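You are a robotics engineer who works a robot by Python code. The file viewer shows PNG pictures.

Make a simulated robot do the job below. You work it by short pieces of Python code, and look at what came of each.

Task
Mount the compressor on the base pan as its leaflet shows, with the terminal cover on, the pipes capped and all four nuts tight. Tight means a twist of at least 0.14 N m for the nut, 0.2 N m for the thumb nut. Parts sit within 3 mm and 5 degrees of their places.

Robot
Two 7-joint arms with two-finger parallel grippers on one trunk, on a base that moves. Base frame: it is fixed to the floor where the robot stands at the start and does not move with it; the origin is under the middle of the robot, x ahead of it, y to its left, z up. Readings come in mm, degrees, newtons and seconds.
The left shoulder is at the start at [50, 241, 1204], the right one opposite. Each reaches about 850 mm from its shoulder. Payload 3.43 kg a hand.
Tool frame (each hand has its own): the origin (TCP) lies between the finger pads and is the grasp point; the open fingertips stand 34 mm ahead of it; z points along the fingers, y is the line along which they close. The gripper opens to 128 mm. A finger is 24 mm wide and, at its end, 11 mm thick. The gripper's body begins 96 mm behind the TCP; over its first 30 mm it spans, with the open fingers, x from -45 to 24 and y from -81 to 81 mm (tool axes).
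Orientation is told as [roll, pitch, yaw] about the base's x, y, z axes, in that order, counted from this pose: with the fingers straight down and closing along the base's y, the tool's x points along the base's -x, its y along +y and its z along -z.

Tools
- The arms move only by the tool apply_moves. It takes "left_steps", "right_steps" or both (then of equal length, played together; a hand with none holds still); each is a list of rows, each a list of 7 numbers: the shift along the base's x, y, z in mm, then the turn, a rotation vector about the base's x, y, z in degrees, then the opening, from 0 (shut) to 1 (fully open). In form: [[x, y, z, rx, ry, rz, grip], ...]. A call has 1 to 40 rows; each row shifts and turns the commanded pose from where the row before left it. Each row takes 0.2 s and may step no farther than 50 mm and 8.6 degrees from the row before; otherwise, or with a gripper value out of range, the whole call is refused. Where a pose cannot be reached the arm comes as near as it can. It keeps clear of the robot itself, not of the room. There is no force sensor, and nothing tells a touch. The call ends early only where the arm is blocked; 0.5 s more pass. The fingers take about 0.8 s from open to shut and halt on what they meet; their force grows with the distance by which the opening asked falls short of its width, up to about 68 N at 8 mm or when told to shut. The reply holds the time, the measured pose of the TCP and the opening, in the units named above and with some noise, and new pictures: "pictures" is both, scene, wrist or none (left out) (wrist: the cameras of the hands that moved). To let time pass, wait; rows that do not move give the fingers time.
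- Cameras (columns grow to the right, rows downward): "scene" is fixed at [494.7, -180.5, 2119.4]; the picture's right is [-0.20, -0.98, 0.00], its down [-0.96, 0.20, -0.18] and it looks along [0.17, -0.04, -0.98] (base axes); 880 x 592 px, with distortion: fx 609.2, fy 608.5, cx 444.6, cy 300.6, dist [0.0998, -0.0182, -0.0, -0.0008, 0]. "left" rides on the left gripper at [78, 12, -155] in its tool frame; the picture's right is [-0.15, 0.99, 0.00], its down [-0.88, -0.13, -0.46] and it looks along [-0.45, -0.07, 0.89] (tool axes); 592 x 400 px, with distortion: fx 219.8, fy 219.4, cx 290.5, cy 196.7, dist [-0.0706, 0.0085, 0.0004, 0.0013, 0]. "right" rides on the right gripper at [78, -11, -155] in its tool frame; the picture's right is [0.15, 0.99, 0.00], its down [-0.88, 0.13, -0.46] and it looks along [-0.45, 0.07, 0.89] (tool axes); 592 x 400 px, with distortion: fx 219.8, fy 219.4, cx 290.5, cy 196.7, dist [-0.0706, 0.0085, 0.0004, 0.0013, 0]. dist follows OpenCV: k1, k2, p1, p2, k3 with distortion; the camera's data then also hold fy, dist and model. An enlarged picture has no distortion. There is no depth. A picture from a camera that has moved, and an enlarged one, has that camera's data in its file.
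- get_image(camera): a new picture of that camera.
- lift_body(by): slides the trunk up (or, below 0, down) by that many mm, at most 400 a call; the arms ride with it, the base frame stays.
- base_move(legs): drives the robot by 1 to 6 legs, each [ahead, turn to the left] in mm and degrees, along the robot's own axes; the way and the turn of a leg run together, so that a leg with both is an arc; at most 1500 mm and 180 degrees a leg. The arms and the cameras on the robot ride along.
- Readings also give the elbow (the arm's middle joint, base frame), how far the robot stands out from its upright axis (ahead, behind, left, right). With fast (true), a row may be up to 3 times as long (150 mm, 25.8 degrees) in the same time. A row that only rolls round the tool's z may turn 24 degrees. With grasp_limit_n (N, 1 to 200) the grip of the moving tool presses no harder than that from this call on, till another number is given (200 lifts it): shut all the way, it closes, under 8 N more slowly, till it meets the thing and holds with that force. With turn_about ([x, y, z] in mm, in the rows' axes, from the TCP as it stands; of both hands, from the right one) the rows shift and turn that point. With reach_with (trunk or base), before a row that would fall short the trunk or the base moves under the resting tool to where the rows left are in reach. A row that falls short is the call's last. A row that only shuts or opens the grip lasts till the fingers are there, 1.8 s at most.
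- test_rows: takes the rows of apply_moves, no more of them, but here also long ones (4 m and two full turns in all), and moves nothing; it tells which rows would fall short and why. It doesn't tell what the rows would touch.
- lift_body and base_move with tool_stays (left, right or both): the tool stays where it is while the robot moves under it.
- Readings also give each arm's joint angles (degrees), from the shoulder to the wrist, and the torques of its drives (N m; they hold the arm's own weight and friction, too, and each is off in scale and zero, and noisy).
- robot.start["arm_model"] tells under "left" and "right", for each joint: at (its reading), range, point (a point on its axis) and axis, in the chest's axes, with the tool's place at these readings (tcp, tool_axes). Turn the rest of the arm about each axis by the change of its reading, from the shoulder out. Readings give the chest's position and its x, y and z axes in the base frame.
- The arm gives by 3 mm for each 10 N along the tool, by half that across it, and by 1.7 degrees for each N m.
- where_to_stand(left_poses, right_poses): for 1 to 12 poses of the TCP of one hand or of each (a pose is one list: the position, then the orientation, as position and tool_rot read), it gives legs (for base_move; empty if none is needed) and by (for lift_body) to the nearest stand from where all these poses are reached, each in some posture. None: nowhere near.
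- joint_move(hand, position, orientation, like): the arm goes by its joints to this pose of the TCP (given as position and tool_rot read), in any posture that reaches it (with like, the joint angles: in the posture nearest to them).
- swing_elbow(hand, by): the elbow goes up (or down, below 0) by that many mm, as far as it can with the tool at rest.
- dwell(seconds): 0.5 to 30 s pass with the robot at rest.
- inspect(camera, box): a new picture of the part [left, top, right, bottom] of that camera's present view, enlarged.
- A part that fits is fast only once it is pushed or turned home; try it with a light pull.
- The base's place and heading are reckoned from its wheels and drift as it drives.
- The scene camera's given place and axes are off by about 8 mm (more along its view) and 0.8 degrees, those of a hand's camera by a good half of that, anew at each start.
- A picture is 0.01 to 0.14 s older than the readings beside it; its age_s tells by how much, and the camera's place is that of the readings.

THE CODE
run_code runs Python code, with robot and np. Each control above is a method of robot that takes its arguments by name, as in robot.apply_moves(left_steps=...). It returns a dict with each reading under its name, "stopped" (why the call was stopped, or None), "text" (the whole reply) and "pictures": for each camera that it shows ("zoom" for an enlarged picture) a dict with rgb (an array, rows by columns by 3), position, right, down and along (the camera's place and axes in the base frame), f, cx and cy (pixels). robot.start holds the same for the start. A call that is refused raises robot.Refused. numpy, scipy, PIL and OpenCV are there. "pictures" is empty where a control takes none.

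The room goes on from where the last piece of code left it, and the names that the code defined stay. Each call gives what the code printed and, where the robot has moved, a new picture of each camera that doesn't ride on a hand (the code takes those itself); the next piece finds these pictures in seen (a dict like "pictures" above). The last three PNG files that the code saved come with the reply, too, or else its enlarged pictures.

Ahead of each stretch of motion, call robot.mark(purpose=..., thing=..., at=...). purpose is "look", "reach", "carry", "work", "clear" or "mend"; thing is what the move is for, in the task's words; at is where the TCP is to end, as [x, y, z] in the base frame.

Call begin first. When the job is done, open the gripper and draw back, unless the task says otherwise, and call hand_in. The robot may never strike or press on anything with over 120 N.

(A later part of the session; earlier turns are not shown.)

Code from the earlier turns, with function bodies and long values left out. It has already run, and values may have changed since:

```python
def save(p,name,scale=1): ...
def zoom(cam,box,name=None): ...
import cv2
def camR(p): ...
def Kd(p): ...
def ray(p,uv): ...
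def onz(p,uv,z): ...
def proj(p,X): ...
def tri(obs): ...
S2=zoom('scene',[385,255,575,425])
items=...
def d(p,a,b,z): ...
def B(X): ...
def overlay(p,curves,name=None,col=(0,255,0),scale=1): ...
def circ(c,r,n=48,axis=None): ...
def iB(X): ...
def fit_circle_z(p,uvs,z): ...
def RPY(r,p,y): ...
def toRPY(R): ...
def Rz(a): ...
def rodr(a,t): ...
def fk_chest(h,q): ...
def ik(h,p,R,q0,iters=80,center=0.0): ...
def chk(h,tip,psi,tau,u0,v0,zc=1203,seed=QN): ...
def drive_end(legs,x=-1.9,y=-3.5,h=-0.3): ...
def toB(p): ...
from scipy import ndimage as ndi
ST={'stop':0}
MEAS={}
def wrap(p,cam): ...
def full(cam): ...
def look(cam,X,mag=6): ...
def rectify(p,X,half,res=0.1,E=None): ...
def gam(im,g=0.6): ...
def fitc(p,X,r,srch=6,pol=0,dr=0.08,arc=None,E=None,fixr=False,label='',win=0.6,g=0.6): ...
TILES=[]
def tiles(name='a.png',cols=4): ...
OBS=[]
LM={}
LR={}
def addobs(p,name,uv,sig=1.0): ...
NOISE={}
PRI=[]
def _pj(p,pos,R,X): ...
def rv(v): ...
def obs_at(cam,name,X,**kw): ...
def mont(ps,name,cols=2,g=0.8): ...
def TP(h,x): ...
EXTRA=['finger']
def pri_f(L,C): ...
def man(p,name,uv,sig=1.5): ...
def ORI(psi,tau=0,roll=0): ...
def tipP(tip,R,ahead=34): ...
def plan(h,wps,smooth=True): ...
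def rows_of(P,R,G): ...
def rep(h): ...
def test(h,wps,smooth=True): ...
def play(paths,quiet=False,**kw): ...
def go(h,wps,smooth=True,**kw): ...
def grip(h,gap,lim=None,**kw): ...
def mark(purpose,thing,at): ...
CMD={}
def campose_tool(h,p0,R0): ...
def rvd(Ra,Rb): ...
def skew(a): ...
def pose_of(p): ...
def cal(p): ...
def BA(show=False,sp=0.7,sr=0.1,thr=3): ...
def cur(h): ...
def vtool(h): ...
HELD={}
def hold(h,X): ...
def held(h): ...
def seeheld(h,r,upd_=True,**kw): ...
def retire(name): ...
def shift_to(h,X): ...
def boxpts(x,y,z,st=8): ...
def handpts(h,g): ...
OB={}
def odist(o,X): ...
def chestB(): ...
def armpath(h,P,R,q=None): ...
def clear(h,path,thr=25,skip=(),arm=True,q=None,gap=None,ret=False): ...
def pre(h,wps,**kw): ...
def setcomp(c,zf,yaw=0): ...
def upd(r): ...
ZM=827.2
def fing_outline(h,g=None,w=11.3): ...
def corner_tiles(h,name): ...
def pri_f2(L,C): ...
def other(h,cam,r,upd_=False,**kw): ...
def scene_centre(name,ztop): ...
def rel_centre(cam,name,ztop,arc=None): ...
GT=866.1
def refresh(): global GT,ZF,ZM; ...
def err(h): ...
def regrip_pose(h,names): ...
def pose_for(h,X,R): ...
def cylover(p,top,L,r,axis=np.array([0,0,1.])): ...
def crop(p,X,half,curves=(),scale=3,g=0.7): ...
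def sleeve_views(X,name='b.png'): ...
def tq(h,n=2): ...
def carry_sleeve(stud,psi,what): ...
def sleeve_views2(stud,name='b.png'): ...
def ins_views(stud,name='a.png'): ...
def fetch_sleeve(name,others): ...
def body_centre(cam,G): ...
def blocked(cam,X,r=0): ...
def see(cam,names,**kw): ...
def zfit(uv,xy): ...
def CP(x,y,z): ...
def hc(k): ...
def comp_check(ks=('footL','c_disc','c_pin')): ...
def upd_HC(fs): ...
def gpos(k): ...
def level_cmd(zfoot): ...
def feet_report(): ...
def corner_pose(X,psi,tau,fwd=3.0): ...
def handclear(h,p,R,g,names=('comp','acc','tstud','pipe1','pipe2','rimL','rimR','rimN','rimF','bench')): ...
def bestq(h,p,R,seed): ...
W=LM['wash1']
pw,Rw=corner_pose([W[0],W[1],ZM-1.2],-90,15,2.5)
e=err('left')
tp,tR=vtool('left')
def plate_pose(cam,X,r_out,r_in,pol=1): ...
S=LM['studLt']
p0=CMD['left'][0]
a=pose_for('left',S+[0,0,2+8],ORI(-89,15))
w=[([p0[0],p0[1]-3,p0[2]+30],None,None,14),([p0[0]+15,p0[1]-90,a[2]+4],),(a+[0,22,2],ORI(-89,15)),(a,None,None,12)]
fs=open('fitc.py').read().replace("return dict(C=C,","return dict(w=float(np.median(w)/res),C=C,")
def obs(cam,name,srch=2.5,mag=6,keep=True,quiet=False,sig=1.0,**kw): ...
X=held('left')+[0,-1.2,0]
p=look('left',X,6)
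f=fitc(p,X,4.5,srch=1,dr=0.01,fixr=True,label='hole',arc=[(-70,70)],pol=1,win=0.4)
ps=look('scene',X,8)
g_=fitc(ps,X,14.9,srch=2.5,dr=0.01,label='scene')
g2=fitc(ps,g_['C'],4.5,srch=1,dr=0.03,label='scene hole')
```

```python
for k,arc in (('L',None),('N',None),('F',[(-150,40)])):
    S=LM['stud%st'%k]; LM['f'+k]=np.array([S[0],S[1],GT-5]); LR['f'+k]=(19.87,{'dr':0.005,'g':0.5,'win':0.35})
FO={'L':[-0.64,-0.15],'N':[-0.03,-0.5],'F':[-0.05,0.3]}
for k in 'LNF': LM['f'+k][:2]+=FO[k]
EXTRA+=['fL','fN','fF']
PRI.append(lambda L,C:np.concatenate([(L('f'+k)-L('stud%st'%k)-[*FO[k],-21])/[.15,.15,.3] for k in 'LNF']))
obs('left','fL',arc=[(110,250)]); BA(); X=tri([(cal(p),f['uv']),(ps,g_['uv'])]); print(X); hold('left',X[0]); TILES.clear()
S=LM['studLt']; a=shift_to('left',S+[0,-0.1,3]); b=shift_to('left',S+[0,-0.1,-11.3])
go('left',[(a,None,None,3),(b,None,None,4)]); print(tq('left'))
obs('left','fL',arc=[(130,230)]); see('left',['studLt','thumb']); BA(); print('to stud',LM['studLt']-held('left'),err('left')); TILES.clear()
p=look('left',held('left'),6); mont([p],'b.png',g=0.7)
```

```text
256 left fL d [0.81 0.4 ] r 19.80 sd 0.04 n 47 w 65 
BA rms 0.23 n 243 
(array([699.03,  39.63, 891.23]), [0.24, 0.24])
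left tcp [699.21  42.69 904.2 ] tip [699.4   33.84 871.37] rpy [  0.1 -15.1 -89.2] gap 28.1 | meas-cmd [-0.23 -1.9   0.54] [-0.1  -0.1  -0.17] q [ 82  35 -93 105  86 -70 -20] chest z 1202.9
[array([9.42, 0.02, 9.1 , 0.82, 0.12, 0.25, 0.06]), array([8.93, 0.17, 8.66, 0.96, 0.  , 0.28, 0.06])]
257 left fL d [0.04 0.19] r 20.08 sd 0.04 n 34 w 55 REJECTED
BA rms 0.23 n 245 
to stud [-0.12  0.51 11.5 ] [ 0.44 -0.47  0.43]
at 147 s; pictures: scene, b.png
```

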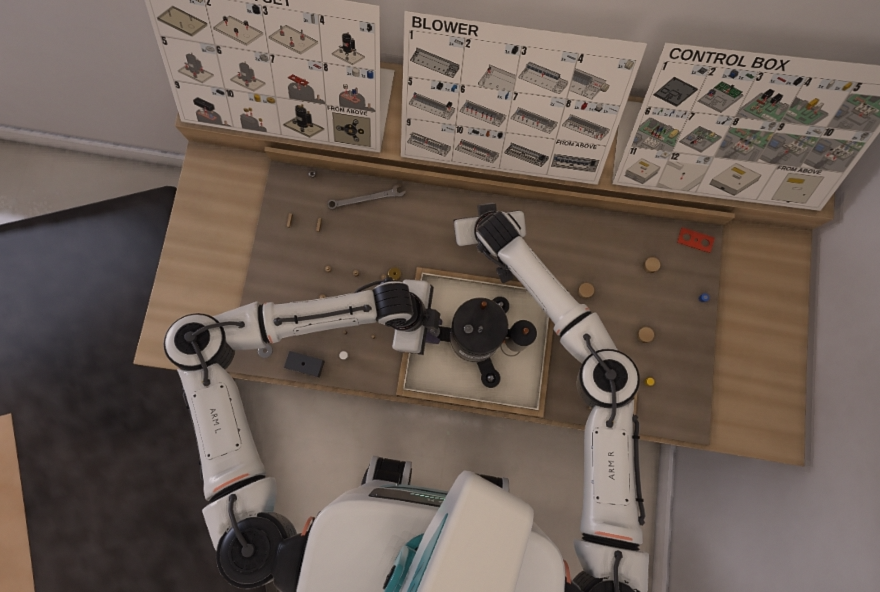

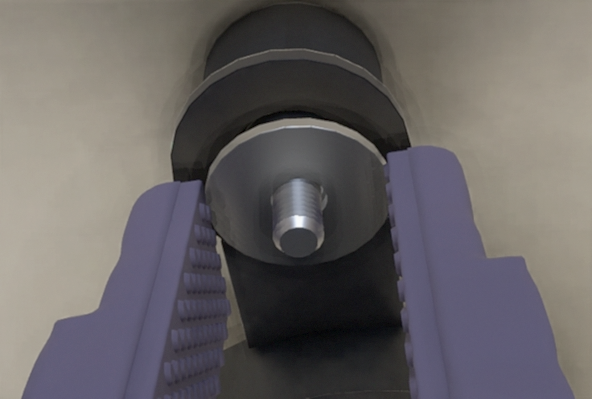

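```python
def washer_down(h,name,psi,tau,others):
    see(h,[name]+others); BA(); W=LM[name]; pw,Rw=corner_pose([W[0],W[1],W[2]-2-0.9],psi,tau,1.8); e=err(h)
    go(h,[(pw-e+[0,0,4],Rw,None,10),(pw-e,None,None,3)],grasp_limit_n=25); print(tq(h))
    see(h,[name]+others); BA(); tp,tR=vtool(h); print('corner from washer top (tool heading axes)',Rz(-psi)@(tp+tR@[11.5,0,34]-LM[name]),'err',err(h),'before',e); TILES.clear()
mark('clear','washer on the left stud',CMD['left'][0]+[0,15,40]); grip('left',44,lim=200)
p0=CMD['left'][0]; W=LM['wash2']; pw,Rw=corner_pose([W[0],W[1],ZM],-25,15,2)
w=[(p0+[0,6,26],None,None,20),([670,130,935],),(pw+[0,-15,55],Rw),(pw+[0,0,20],None,None,22)]
pre('left',w); mark('reach','washer',pw); go('left',w)
washer_down('left','wash2',-25,15,['cover','white'])
```

```text
left tcp [698.68  44.73 903.7 ] tip [698.86  35.88 870.87] rpy [  0.1 -15.1 -89.2] gap 44.4 | meas-cmd [-0.76  0.14  0.04] [-0.1  -0.1  -0.17] q [ 82  36 -93 105  86 -70 -20] chest z 1202.9
near: fing-gL 11.3@0, fing-cover 12.6@15, fing-studL 17.5@1, fing-bench 20.0@16, body-comp 20.5@0, fing-comp 22.2@0 of 16
  ik err 0.0 margin 14 end q [ 78  98 -97 126  79 -58   4]
16 rows: every row is in reach
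left tcp [606.93 378.1  888.9 ] tip [614.74 374.18 856.04] rpy [ -0.4 -14.9 -25.1] gap 44.4 | meas-cmd [-0.77 -1.46  1.72] [-0.31  0.25 -0.2 ] q [ 75  98 -95 126  79 -58   4] chest z 1201.4
BA rms 0.23 n 248 
left tcp [607.46 378.09 867.5 ] tip [615.45 374.26 834.67] rpy [ -0.1 -15.1 -25.2] gap 44.4 | meas-cmd [-1.21 -1.1   1.6 ] [-0.13 -0.05 -0.23] q [ 73  97 -97 124  77 -55   5] chest z 1201.5
[array([ 2.76,  1.83,  7.85,  0.91, -0.14,  0.12,  0.11]), array([1.99, 1.82, 6.52, 1.04, 0.24, 0.1 , 0.  ])]
264 left white d [-0.71  0.34] r 8.45 sd 0.10 n 83 w 99 REJECTED
BA rms 0.23 n 250 
corner from washer top (tool heading axes) [-1.63 -0.27 -1.96] err [-0.87 -0.14  1.26] before [-0.87  0.32  0.34]
at 153 s; pictures: scene, 735_zoom.png, 736_zoom.png, 737_zoom.png
```

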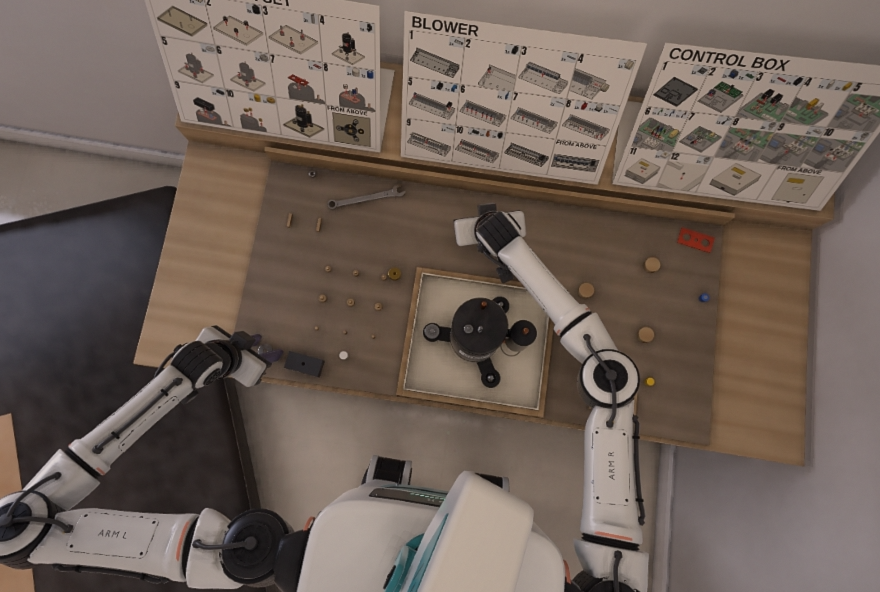

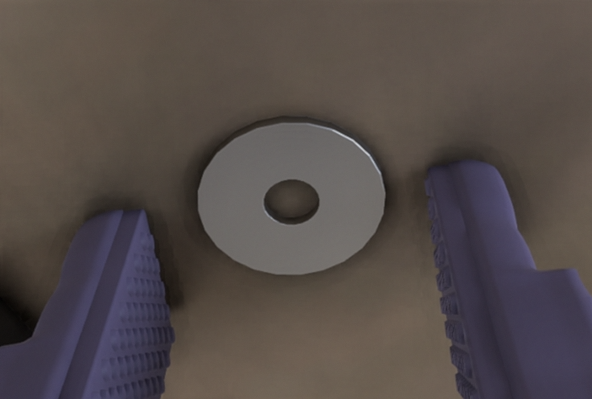

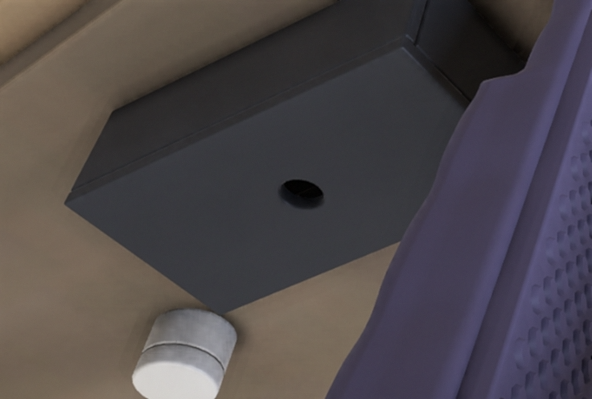

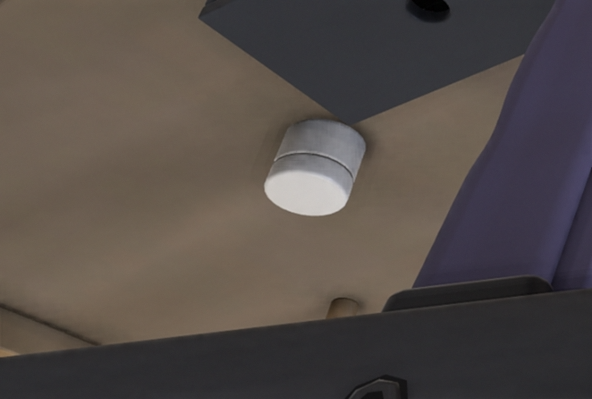

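```python
def locate_washer(h,X0,name=None):
    p=look(h,X0,6); f=fitc(p,X0,14.9,srch=3,dr=0.01,label='outer',win=0.9,fixr=True)
    # far half of the outline is the top edge; refine on it and on the hole
    tp,tR=vtool(h); fw=-tR[:,0].copy(); a=np.degrees(np.arctan2(-fw[0],-fw[1]))
    f=fitc(p,f['C'],14.9,srch=1.2,dr=0.002,fixr=True,arc=[(a-65,a+65)],label='far edge',win=0.4)
    g_=fitc(p,f['C'],4.5,srch=0.9,dr=0.002,fixr=True,arc=[(a+120,a+240)],label='hole near',win=0.35)
    print('far edge',f['C']-X0,'sd %.2f w %.0f'%(f['sd'],f['w']),'hole',g_['C']-X0,'sd %.2f w %.0f'%(g_['sd'],g_['w']))
    C=(f['C']+g_['C'])/2
    ps=look('scene',C,8); s=fitc(ps,C,14.9,srch=2.5,dr=0.01,label='scene'); print('scene',s['C']-C,'r %.2f sd %.2f w %.0f n %d'%(s['r'],s['sd'],s['w'],s['n']))
    T,e=tri([(p,proj(p,C)),(ps,s['uv'])]); print('tri',T-X0,e,'in tool',(T-tp)@tR,'own',(C-tp)@tR); return T,C
print('first washer in tool',HELD['left'])
grip('left',0,lim=25); see('left',['cover','white']); BA(); TILES.clear()
T,C=locate_washer('left',LM['wash2']); tiles('a.png'); pos,R=cur('left'); print((T-pos)@R,(C-pos)@R)
```

```text
first washer in tool [ -4.64 -17.   209.46]
left tcp [607.31 377.93 867.4 ] tip [615.32 374.14 834.57] rpy [  0.  -15.1 -25.3] gap 28.3 | meas-cmd [-1.37 -1.27  1.5 ] [-0.04 -0.09 -0.3 ] q [ 73  97 -97 124  76 -55   5] chest z 1201.4
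BA rms 0.23 n 252 
far edge [ 2.37 -2.51  0.  ] sd 0.04 w 91 hole [ 2.42 -2.55  0.  ] sd 0.01 w 153
scene [-0.94  0.74  0.  ] r 15.30 sd 0.09 w 15 n 44
tri [ 1.47 -2.08  1.28] [0.13, 0.13] in tool [ 7.01 -0.63 31.63] own [ 6.34 -0.65 33.12]
[ -4.59 -17.14 206.71] [ -4.5  -17.23 208.34]
at 155 s; pictures: scene, a.png
```

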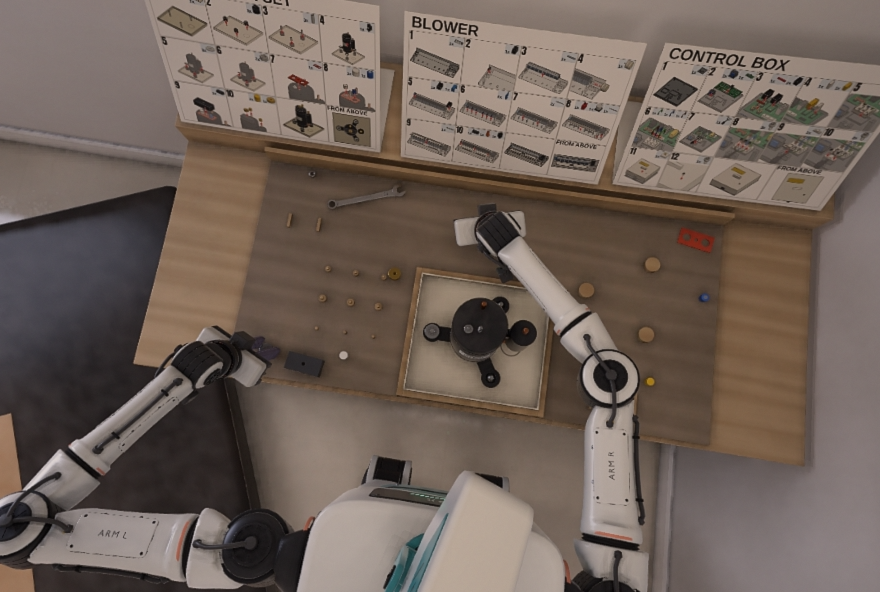

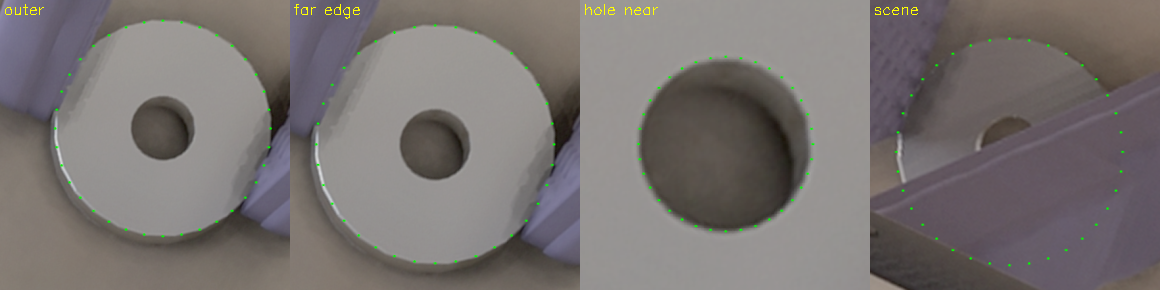

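```python
hold('left',C); S=LM['studNt']; p0=CMD['left'][0]; Rp=ORI(12,15); a=pose_for('left',S+[0,0,2+6],Rp)
w=[([p0[0],p0[1],p0[2]+32],None,None,14),([595,250,a[2]+2],),([585,-40,a[2]+4],Rp),(a+[-15,-3,2],),(a,None,None,10)]
t=pre('left',w); assert 'every row is in reach' in t['text']
mark('carry','washer onto the near stud',a-[0,0,20]); go('left',w)
def ring_arc(h,half=60):
    tp,tR=vtool(h); b=tR[:,0]; a=np.degrees(np.arctan2(-b[0],-b[1])); return [(a-half,a+half)]
obs('left','fN',arc=ring_arc('left')); see('left',['cap1','cap2','studLt']); BA(); print('to stud',LM['studNt']-held('left')); tiles('a.png',6)
p=look('left',held('left'),6); mont([overlay(dict(p,rgb=gam(p['rgb'],0.6)),[circ(held('left'),4.5),circ(held('left'),14.9),circ(LM['fN'],19.9)]+cylover(p,LM['studNt']-[0,0,3],11,4)[1:],scale=1.5)],'b.png',g=1)
```

```text
near: fing-bench -1.3@0, fing-studN 11.7@16, fing-cover 11.7@4, fing-comp 13.8@18, body-comp 15.0@18, body-otherarm 19.4@18 of 18
  ik err 4.4 margin 0 end q [  77   -1  -89  104   64 -101  114]
18 rows: left hand would fall short: row 8 (row 8: joint 4 at its end (1 is at the shoulder); short by 10.0 mm and 1.0 degrees; another posture of the arm reaches the last pose; with reach_with the robot looks for a place from which the rows are in reach)
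Traceback (most recent call last):
  File "code88", line 4, in <module>
    t=pre('left',w); assert 'every row is in reach' in t['text']
                            ^^^^^^^^^^^^^^^^^^^^^^^^^^^^^^^^^^^^
AssertionError
at 155 s; pictures: scene
```

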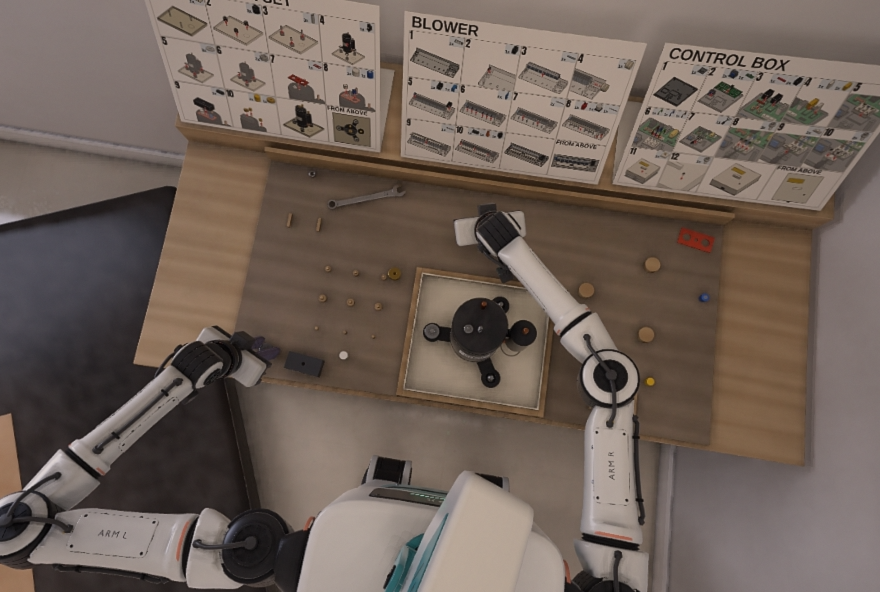

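```python
def run(h,w,purpose=None,thing=None,at=None,chk={},**kw):
    t=pre(h,w,**chk); assert 'every row is in reach' in t['text']
    if purpose: mark(purpose,thing,w[-1][0] if at is None else at)
    return go(h,w,**kw)
w=[([p0[0],p0[1],p0[2]+32],None,None,14),([650,230,a[2]+4],),([605,70,a[2]+6],ORI(-5,15)),([590,-60,a[2]+4],Rp),(a+[-12,-2,2],),(a,None,None,10)]
run('left',w,'carry','washer onto the near stud',a-[0,0,20])
def ring_arc(h,half=60):
    tp,tR=vtool(h); b=tR[:,0]; a=np.degrees(np.arctan2(-b[0],-b[1])); return [(a-half,a+half)]
obs('left','fN',arc=ring_arc('left')); see('left',['cap1','cap2']); BA(); print('to stud',LM['studNt']-held('left')); tiles('a.png',6)
def washer_view(h,k):
    p=look(h,held(h),6); mont([overlay(dict(p,rgb=gam(p['rgb'],0.6)),[circ(held(h),4.5),circ(held(h),14.9),circ(LM['f'+k],19.9)]+cylover(p,LM['stud%st'%k]-[0,0,3],11,4)[1:],scale=1.5)],'b.png',g=1)
washer_view('left','N')
```

```text
near: fing-bench -1.3@0, fing-studN 10.9@16, fing-cover 11.2@4, fing-comp 13.8@18, body-comp 15.0@18, body-otherarm 19.4@18 of 18
  ik err 0.0 margin 7 end q [  77   -1  -89  104   64 -101  115]
18 rows: every row is in reach
left tcp [621.9 -92.3 924.4] tip [630.43 -90.68 891.53] rpy [ -0.3 -14.8  11.9] gap 28.3 | meas-cmd [-0.17 -0.56  1.48] [-0.33  0.14 -0.18] q [ 79  -1 -91 104  66 -98 116] chest z 1201.5
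266 left fN d [-0.78  0.56] r 19.70 sd 0.05 n 41 w 70 
268 left cap2 d [-0.9   1.98] r 7.75 sd 0.09 n 90 w 59 REJECTED
BA rms 0.23 n 254 
to stud [ 0.62 -0.08 -8.44]
at 159 s; pictures: scene, a.png, b.png
```

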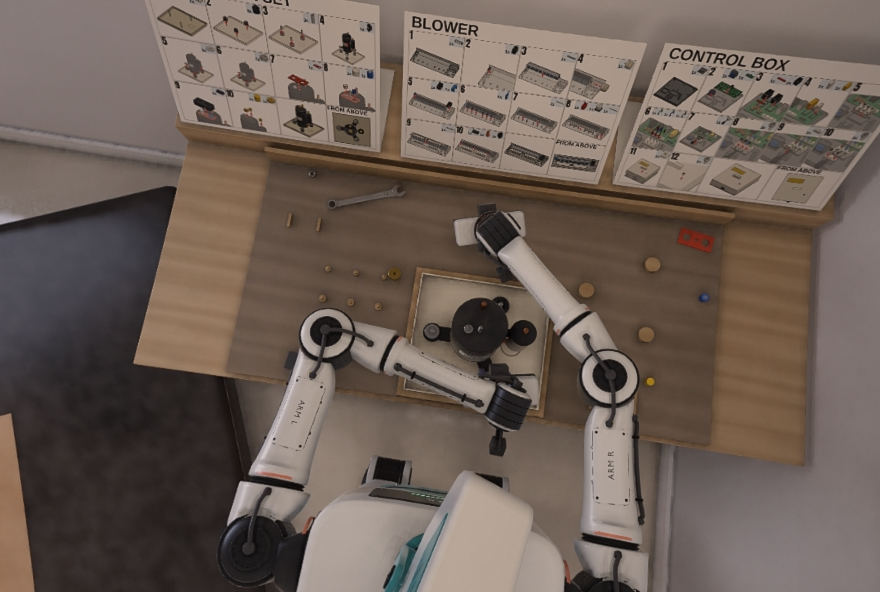

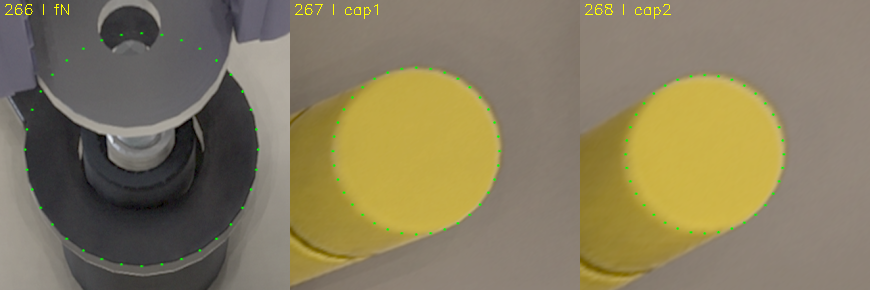

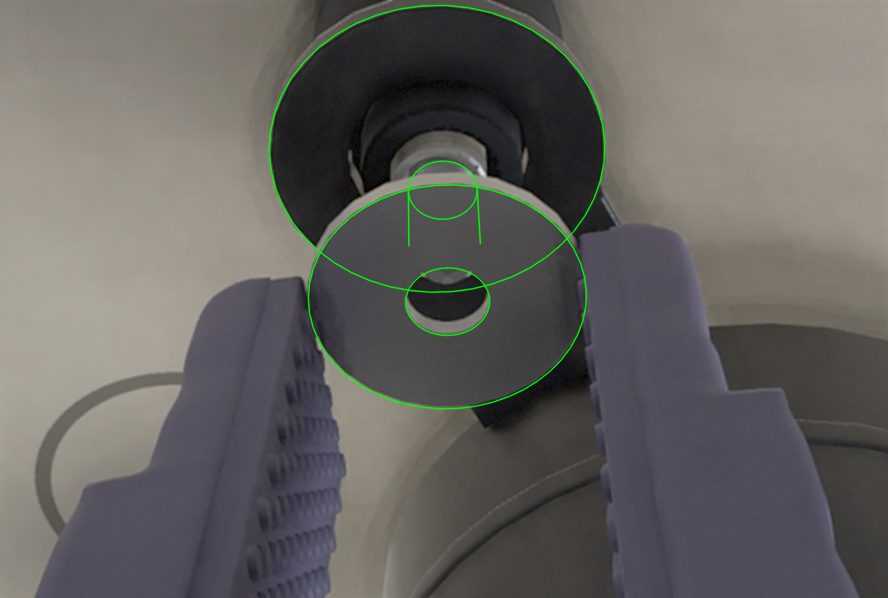

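```python
S=LM['studNt']; a=shift_to('left',S+[0,0,3]); b=shift_to('left',S+[0,0,-11.3])
go('left',[(a,None,None,3),(b,None,None,4)]); print(tq('left'))
see('left',['studNt','cap1']); BA(); print('to stud',LM['studNt']-held('left'),err('left')); TILES.clear()
p=look('left',held('left'),6); mont([p],'b.png',g=0.7)
```

```text
left tcp [621.9 -92.3 903.4] tip [630.49 -90.67 870.54] rpy [ -0.3 -14.9  11.9] gap 28.3 | meas-cmd [-0.79 -0.47  0.22] [-0.3   0.04 -0.18] q [ 78  -1 -93 104  64 -97 116] chest z 1201.5
[array([ 7.94, -0.98,  8.25,  0.84, -0.39, -0.13, -0.06]), array([ 7.83, -0.6 ,  7.87,  1.03, -0.36, -0.18,  0.02])]
BA rms 0.23 n 256 
to stud [-0.33  0.23 12.27] [-0.19  0.07 -0.53]
at 161 s; pictures: scene, b.png
```

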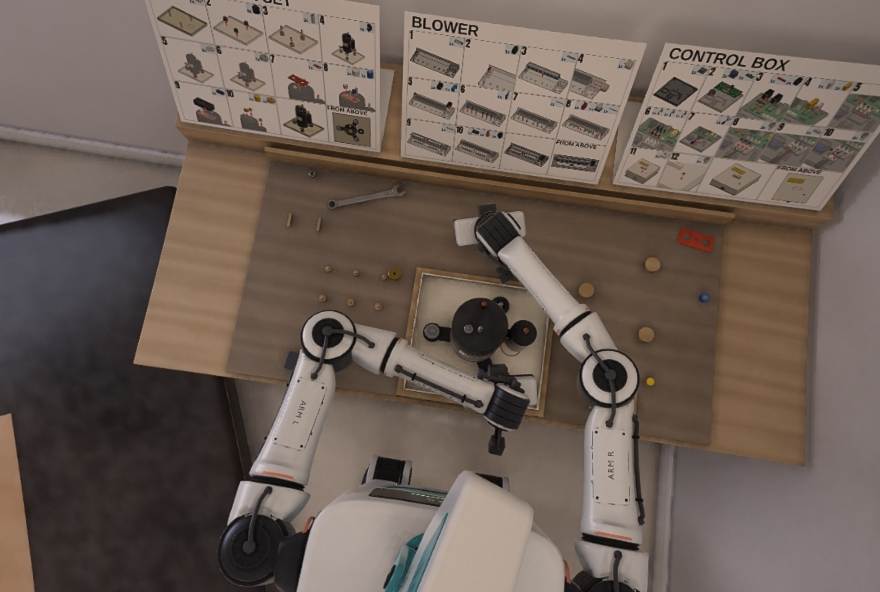

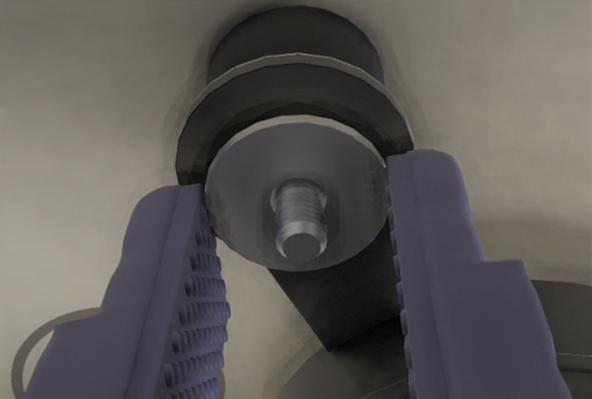

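```python
refresh(); NH=6.5
def hexpts(c,ang,af=13.0):
    a=np.radians(ang+30+60*np.arange(7)); return np.array(c,float)+af/np.sqrt(3)*np.c_[np.cos(a),np.sin(a),0*a]
def fithex(p,X,af=13.0,srch=2.0,label='hex',g=0.6,arcs=None):
    """top face outline of a nut; ang = heading of a flat's normal"""
    res=0.08; half=af*0.58+srch+1.5; im,e1,e2,n=rectify(p,X,half,res); im=gam(im,g)
    f=ndi.gaussian_filter(im.astype(np.float32),(2,2,0)); gy,gx=np.gradient(f,axis=(0,1)); m=int(srch/res); best=(-1,)
    for ang in np.arange(-30,30,1.):
        acc=np.zeros((2*m+1,2*m+1))
        for k in range(6):
            th=np.radians(ang+60*k); nb=np.array([np.cos(th),np.sin(th)]); tb=np.array([-nb[1],nb[0]]); nx,ny=-nb[1],-nb[0]
            S_=np.sqrt(np.sqrt(((gx*nx+gy*ny)**2).mean(-1)))
            for t in np.linspace(-3,3,7):
                q=nb*af/2+tb*t; i=n+int(round(-q[0]/res)); j=n+int(round(-q[1]/res)); acc+=S_[i-m:i+m+1,j-m:j+m+1]
        k=np.unravel_index(acc.argmax(),acc.shape)
        if acc[k]>best[0]: best=(acc[k],k[1]-m,k[0]-m,ang)
    _,cx,cy,ang=best; C=np.array(X,float)+cx*res*e1+cy*res*e2
    k=290/im.shape[0]; v=cv2.resize(im,(290,290),interpolation=cv2.INTER_AREA)
    for q in hexpts(C,ang,af): cv2.circle(v,(int((((q-X)@e1)/res+n)*k),int((((q-X)@e2)/res+n)*k)),2,(0,255,0),-1)
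    cv2.putText(v,label,(3,14),0,0.5,(255,255,0),1); TILES.append(v); return C,ang
NA={}
for k in ('nut1','nut2','nut3'):
    X=onz(wrap(items[k][0],'scene'),items[k][1],ZM+NH); p=look('scene',X,8) if k=='nut1' else wrap(S2,'scene'); C,ang=fithex(p,X,label=k); LM[k]=C; NA[k]=ang; print(k,C,ang)
    f=fitc(p,C,3.6,srch=0.8,dr=0.15,label='bore'); print('  bore',f['C']-C,f['r'])
    im,*_=rectify(p,C-[0,0,NH],36,0.25); TILES.append(cv2.resize(gam(im,0.7),(290,290)))
tiles('a.png',3)
```

```text
nut1 [1006.35  361.05  837.8 ] -11.0
  bore [ 0.07 -0.02  0.  ] 4.326246517913449
nut2 [850.98 -93.47 837.8 ] -11.0
  bore [ 0.08 -0.14  0.  ] 4.233838208597545
nut3 [ 851.86 -187.01  837.8 ] 23.0
  bore [ 0.05 -0.14  0.  ] 4.215709436725499
at 161 s; pictures: a.png
```

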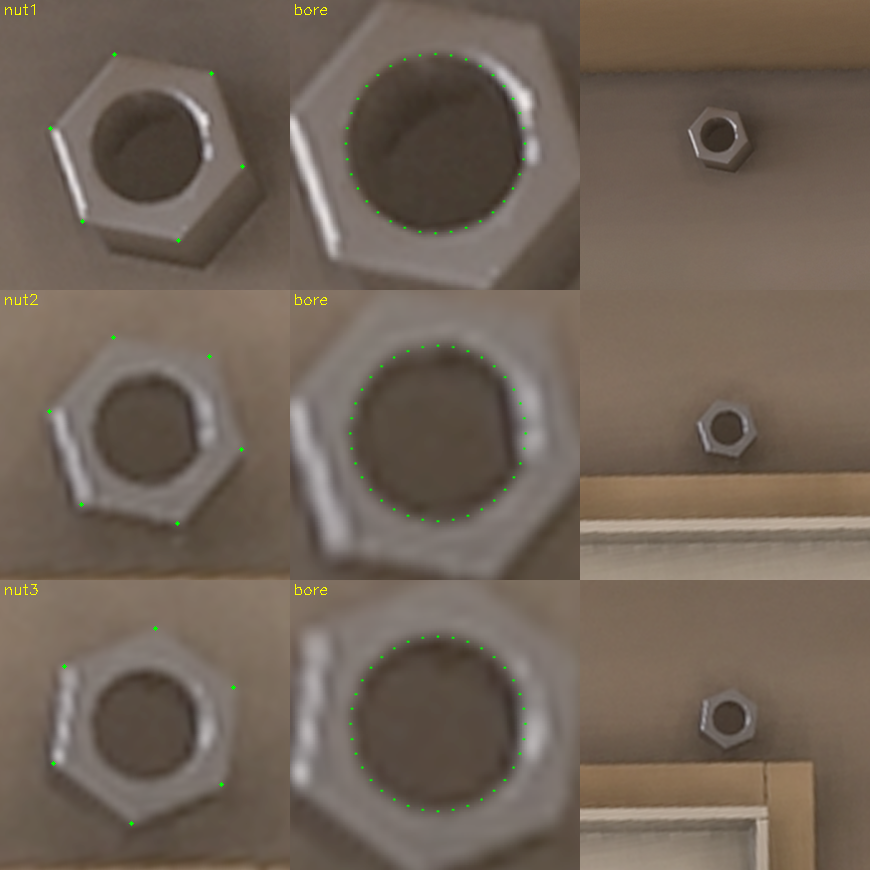

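```python
OB['rail']=('box',(1029,-545,0),(1300,100,ZM+46)); OB['railL']=('box',(1024.6,100,0),(1300,462,ZM+46))
OB['spanner']=('box',(935,150,ZM),(1012,315,ZM+7)); OB['blocks']=('box',(885,325,ZM),(925,410,ZM+16))
for k in 'LNF': OB['w'+k]=('cyl',LM['stud%st'%k],15,GT,GT+4); OB['ft'+k]=('cyl',LM['stud%st'%k],20,GT-8,GT-5)
mark('clear','washer on the near stud',CMD['left'][0]+[-15,0,40]); grip('left',44,lim=200)
p0=CMD['left'][0]; N1=LM['nut1']; pn,Rn=corner_pose([N1[0],N1[1],ZM+0.8],1,30,4.5)
w=[(p0+[-6,-1,26],None,None,20),([595,-40,935],),([625,110,940],ORI(-10,18)),([800,290,945],ORI(-5,28),26),(pn+[-14,0,26],Rn,None,30)]
run('left',w,'reach','nut',pn)
LR['nut1']=LR['nut2']=LR['nut3']=(4.25,{'dr':0.03,'win':0.3})
p=look('left',LM['nut1'],6); C,ang=fithex(p,LM['nut1'],srch=4); print(C-LM['nut1'],ang); tiles('a.png'); mont([p],'b.png',g=0.7)
```

```text
left tcp [621.9 -92.3 903.3] tip [630.49 -90.67 870.44] rpy [ -0.3 -14.9  11.9] gap 44.5 | meas-cmd [-0.79 -0.47  0.12] [-0.3   0.04 -0.18] q [ 78  -1 -93 104  64 -97 116] chest z 1201.5
near: fing-wN 6.6@0, fing-ftN 7.4@0, fing-gN 10.8@0, fing-studN 12.5@2, fing-comp 13.1@0, body-comp 14.4@0, fing-railL 16.4@22 of 22
  ik err 0.0 margin 8 end q [ 78  38 -88  48  79 -51  14]
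22 rows: every row is in reach
left tcp [981.28 360.48 893.9 ] tip [998.18 360.57 864.4 ] rpy [ -0.2 -29.8   0.7] gap 26.4 | meas-cmd [ 0.48 -0.37  0.61] [-0.18  0.2  -0.4 ] q [ 79  37 -89  47  81 -50  13] chest z 1204.1
[-0.4   0.64  0.  ] -11.0
at 166 s; pictures: scene, a.png, b.png
```

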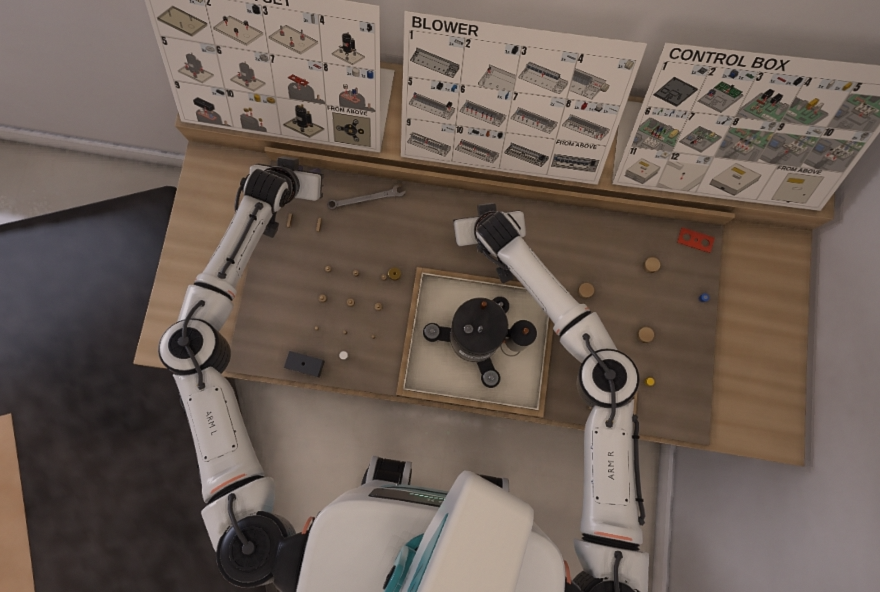

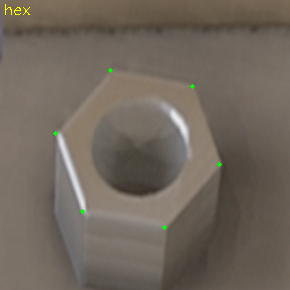

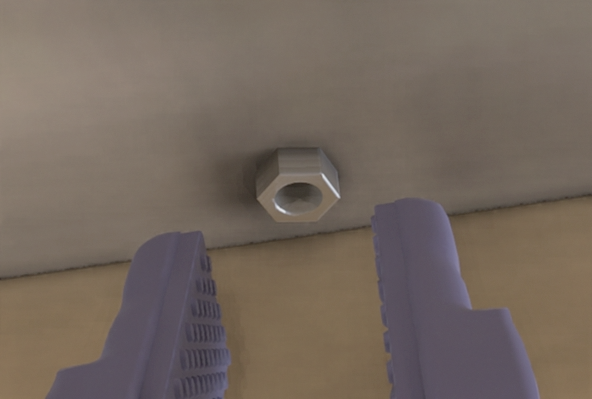

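```python
def washer_down(h,name,psi,tau,others,fwd=1.8,press=0.9):
    see(h,[name]+others); BA(); W=LM[name]; pw,Rw=corner_pose([W[0],W[1],W[2]-2-press],psi,tau,fwd); e=err(h)
    w=[(pw-e+[0,0,4],Rw,None,10),(pw-e,None,None,3)]; run(h,w,'reach','washer',pw,grasp_limit_n=20); print(tq(h))
    see(h,[name]+others); BA(); tp,tR=vtool(h); print('corner from washer top (tool heading axes)',Rz(-psi)@(tp+tR@[11.5,0,34]-LM[name]),'err',err(h),'before',e); TILES.clear()
    p=look(h,LM[name],6); mont([p],'b.png',g=0.7)
p=look('scene',LM['nut2'],8); addobs(wrap(S2,'scene'),'nut2',proj(wrap(S2,'scene'),LM['nut2']),0.7); addobs(wrap(S2,'scene'),'nut3',proj(wrap(S2,'scene'),LM['nut3']),0.7)
PRI.append(lambda L,C:[(L(k)[2]-L('wash3')[2]-4.5)/0.3 for k in('nut2','nut3')])
washer_down('right','wash3',18,22,['nut2'],fwd=0.5,press=0.6)
```

```text
BA rms 0.23 n 260 
near: fing-bench 0.7@7, arm-pipe2 15.9@7, arm-pipe1 20.2@7, arm-comp 20.2@7 of 7
  ik err 0.0 margin 10 end q [  80  -10  -98   23  -95   57 -162]
7 rows: every row is in reach
right tcp [950.87 -19.09 867.9 ] tip [962.97 -15.11 836.38] rpy [  0.1 -22.   17.9] gap 51.6 | meas-cmd [-2.39  0.49  0.09] [ 0.09  0.03 -0.06] q [  80   -8  -98   26  -96   57 -160] chest z 1204.1
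[array([17.7 , -0.08,  5.59, -0.79, -0.11, -0.27, -0.05]), array([15.67, -0.87,  2.81,  0.12,  0.06, -0.28,  0.03])]
nut2 out of view
BA rms 0.23 n 261 
corner from washer top (tool heading axes) [ 0.57 -0.47 -0.85] err [-2.38  0.33  0.43] before [-3.45  0.71 -1.3 ]
at 168 s; pictures: scene, b.png
```

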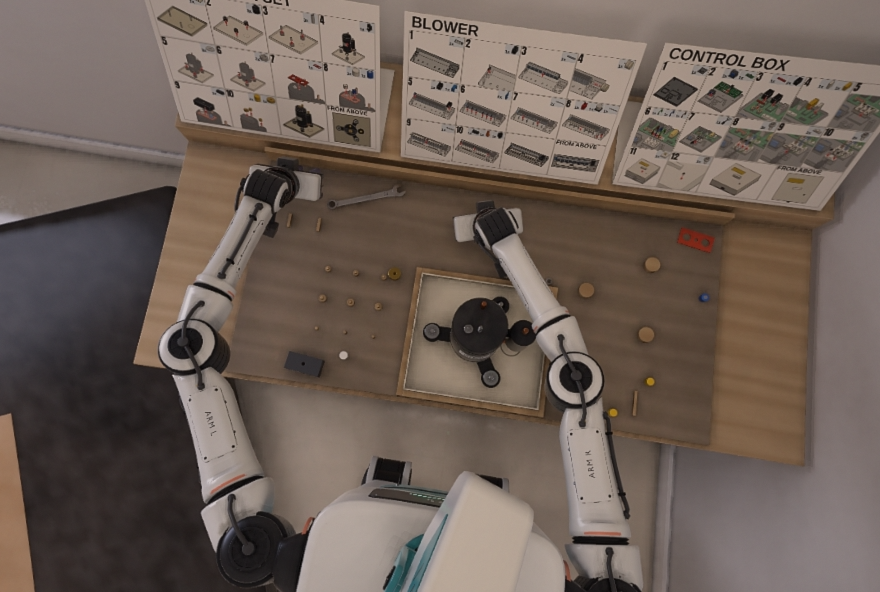

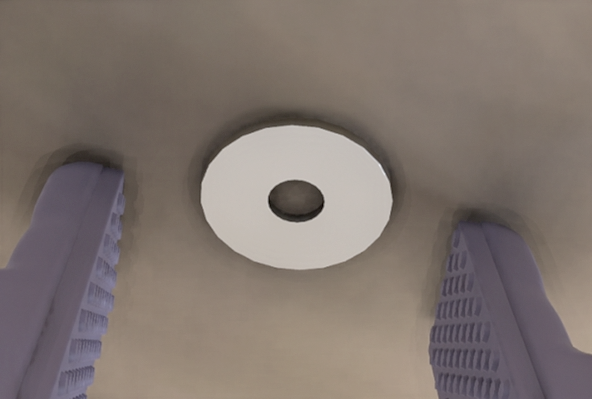

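```python
grip('right',0,lim=20); print(tq('right',1))
NOISE['right',ST['stop']]=NOISE['right',ST['stop']-1].copy()
T,C=locate_washer('right',LM['wash3']); tiles('a.png'); pos,R=cur('right'); print((T-pos)@R,(C-pos)@R)
mont([look('right',C,6)],'b.png',g=0.7)
```

```text
right tcp [951.11 -18.57 867.8 ] tip [963.26 -14.58 836.3 ] rpy [  0.1 -22.1  17.9] gap 28.3 | meas-cmd [-2.15  1.01 -0.01] [ 0.12 -0.07 -0.06] q [  80   -9  -98   26  -96   57 -160] chest z 1204.1
[array([14.96, -0.53,  2.57,  0.05, -0.02, -0.18,  0.  ])]
far edge [0.96 0.32 0.  ] sd 0.03 w 157 hole [0.92 0.35 0.  ] sd 0.01 w 240
scene [ 2.75 -2.59  0.  ] r 14.49 sd 0.15 w 44 n 37
tri [ 2.61 -0.83 -0.35] [1.82, 1.82] in tool [10.9  -1.64 33.29] own [11.91 -0.01 32.5 ]
[  2.01 -25.8  206.85] [  3.76 -26.1  205.79]
at 170 s; pictures: scene, a.png, b.png
```

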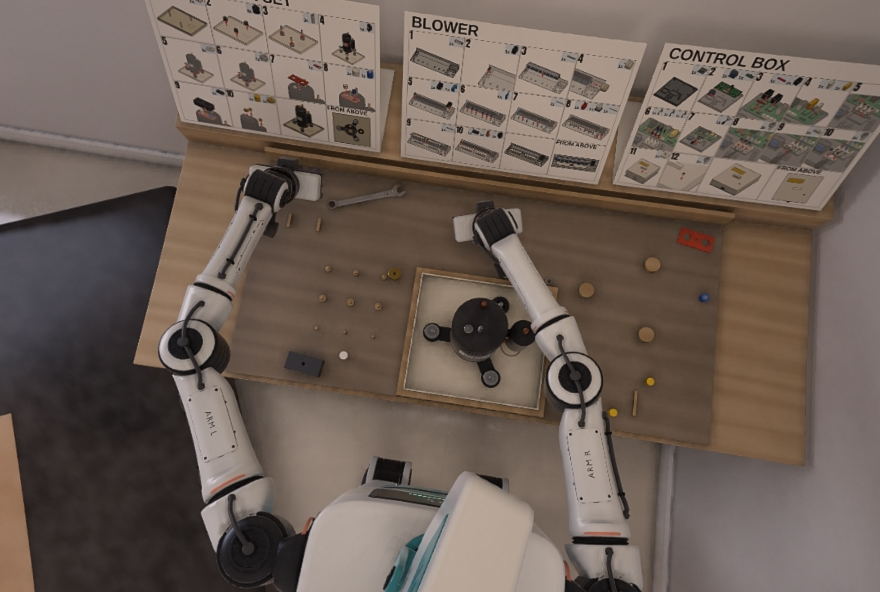

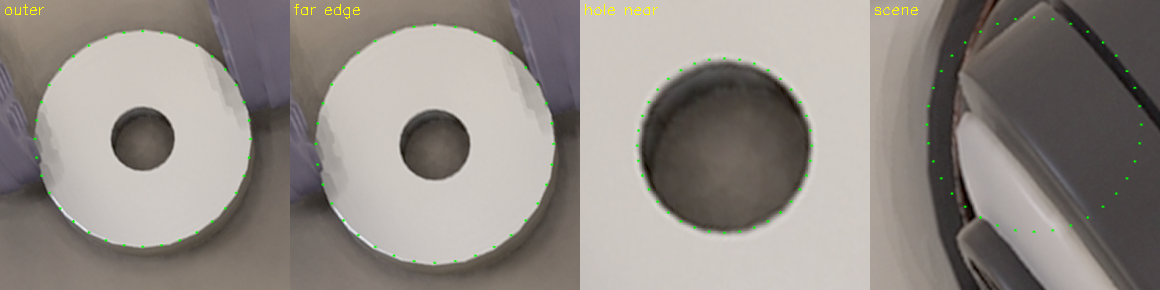

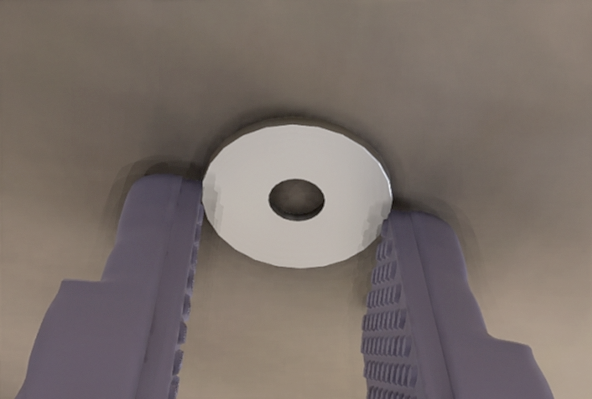

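```python
hold('right',C); S=LM['studFt']; p0=CMD['right'][0]; Rp=ORI(165,22); a=pose_for('right',S+[0,0,2+6],Rp)
def at_wrist(Wp,R): return np.array(Wp,float)+236*R[:,2]
w=[(p0+[-3,-1,30],None,None,12)]
for psi,Wp in ((-20,(862,-65,1150)),(-80,(866,-85,1160)),(-140,(874,-105,1160))):
    R_=ORI(psi,20); w.append((at_wrist(Wp,R_),R_))
w+=[(a+[14,-4,8],Rp),(a,None,None,10)]
run('right',w,'carry','washer onto the far stud',a-[0,0,20])
obs('right','fF',arc=ring_arc('right')); see('right',['nut3','nut2','thumb']); BA(); print('to stud',LM['studFt']-held('right')); tiles('a.png',6); washer_view('right','F')
```

```text
near: fing-bench 0.7@0, fing-comp 11.5@33, fing-studF 12.2@33, arm-pipe2 15.6@0, body-comp 16.9@25, fing-wF 18.7@33, arm-pipe1 19.5@0, arm-comp 19.8@0 of 33
  ik err 0.0 margin 10 end q [ 84   8 -90  49 -76  97  56]
33 rows: every row is in reach
right tcp [776.01 -89.47 922.  ] tip [763.74 -86.26 890.45] rpy [  0.1 -21.9 165.1] gap 28.3 | meas-cmd [-2.23  0.62 -1.79] [-0.12 -0.07  0.14] q [ 84   9 -90  51 -76  97  57] chest z 1204.1
275 right fF d [-0.47 -2.19] r 19.79 sd 0.04 n 40 w 60 
BA rms 0.23 n 265 
to stud [ 3.03  0.29 -6.09]
at 177 s; pictures: scene, a.png, b.png
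```

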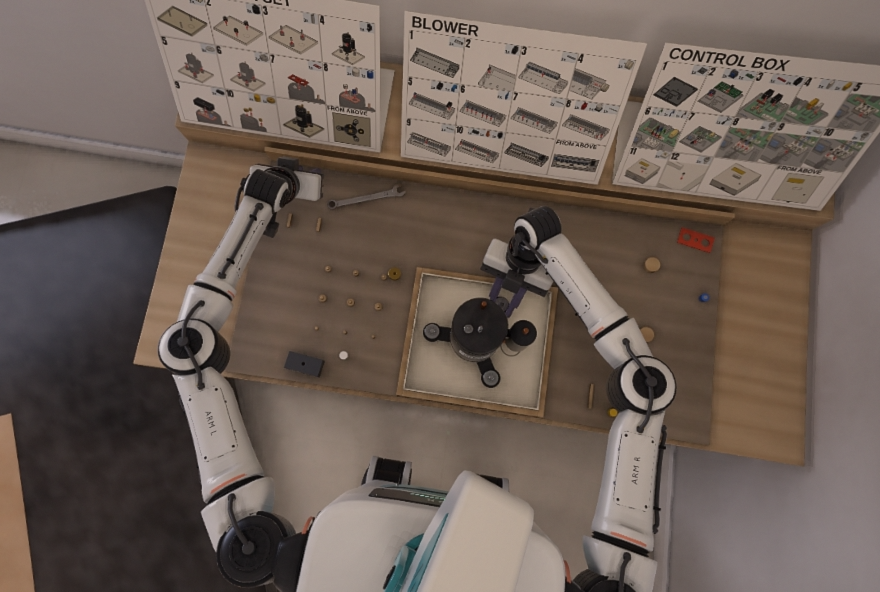

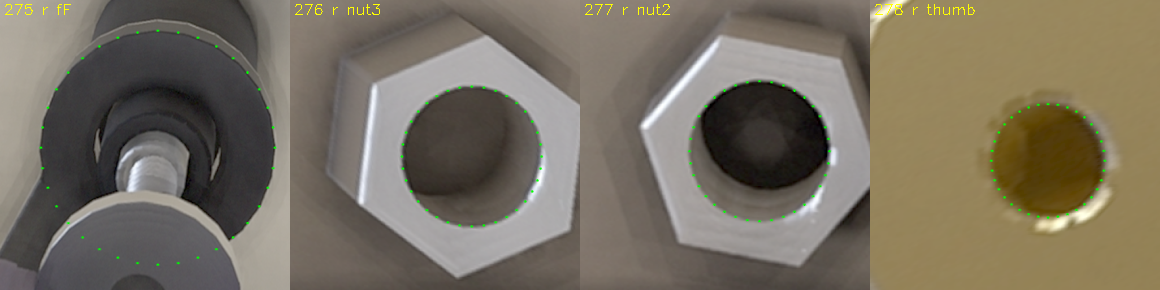

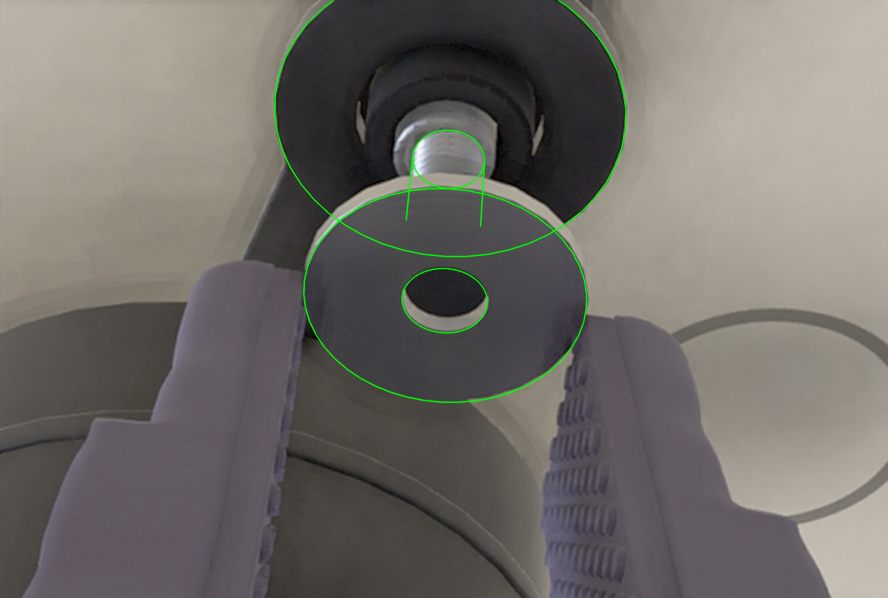

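```python
def scene_washer(h,k):
    X=held(h); ps=look('scene',X,8); s=fitc(ps,X,14.95,srch=2.5,dr=0.002,fixr=True,label='scene'); g2=fitc(ps,s['C'],4.4,srch=1,dr=0.02,label='hole')
    print('scene outer',s['C']-X,'sd %.2f n %d'%(s['sd'],s['n']),'hole',g2['C']-X,'r %.2f sd %.2f'%(g2['r'],g2['sd'])); return s
s=scene_washer('right','F')
S=LM['studFt']; a=shift_to('right',S+[0,0,4.0]); go('right',[(a,None,None,2)])
obs('right','fF',arc=ring_arc('right')); see('right',['nut3','nut2']); BA(); print('to stud',LM['studFt']-held('right')); TILES[2:]=[]; s=scene_washer('right','F'); tiles('a.png'); washer_view('right','F')
```

```text
scene outer [ 0.96 -0.72  0.  ] sd 0.17 n 49 hole [ 0.47 -0.21  0.  ] r 4.30 sd 0.05
right tcp [778.04 -89.79 920.  ] tip [765.71 -86.59 888.48] rpy [  0.1 -22.  165.2] gap 28.3 | meas-cmd [-3.23  0.   -1.71] [-0.09  0.02  0.24] q [ 83   8 -90  49 -76  97  56] chest z 1204.1
279 right fF d [-1.07 -0.76] r 19.82 sd 0.04 n 40 w 66 
BA rms 0.23 n 268 
to stud [-0.51 -0.03 -4.06]
scene outer [ 0.79 -0.23  0.  ] sd 0.08 n 57 hole [ 0.51 -0.03  0.  ] r 4.35 sd 0.04
at 178 s; pictures: scene, a.png, b.png
```

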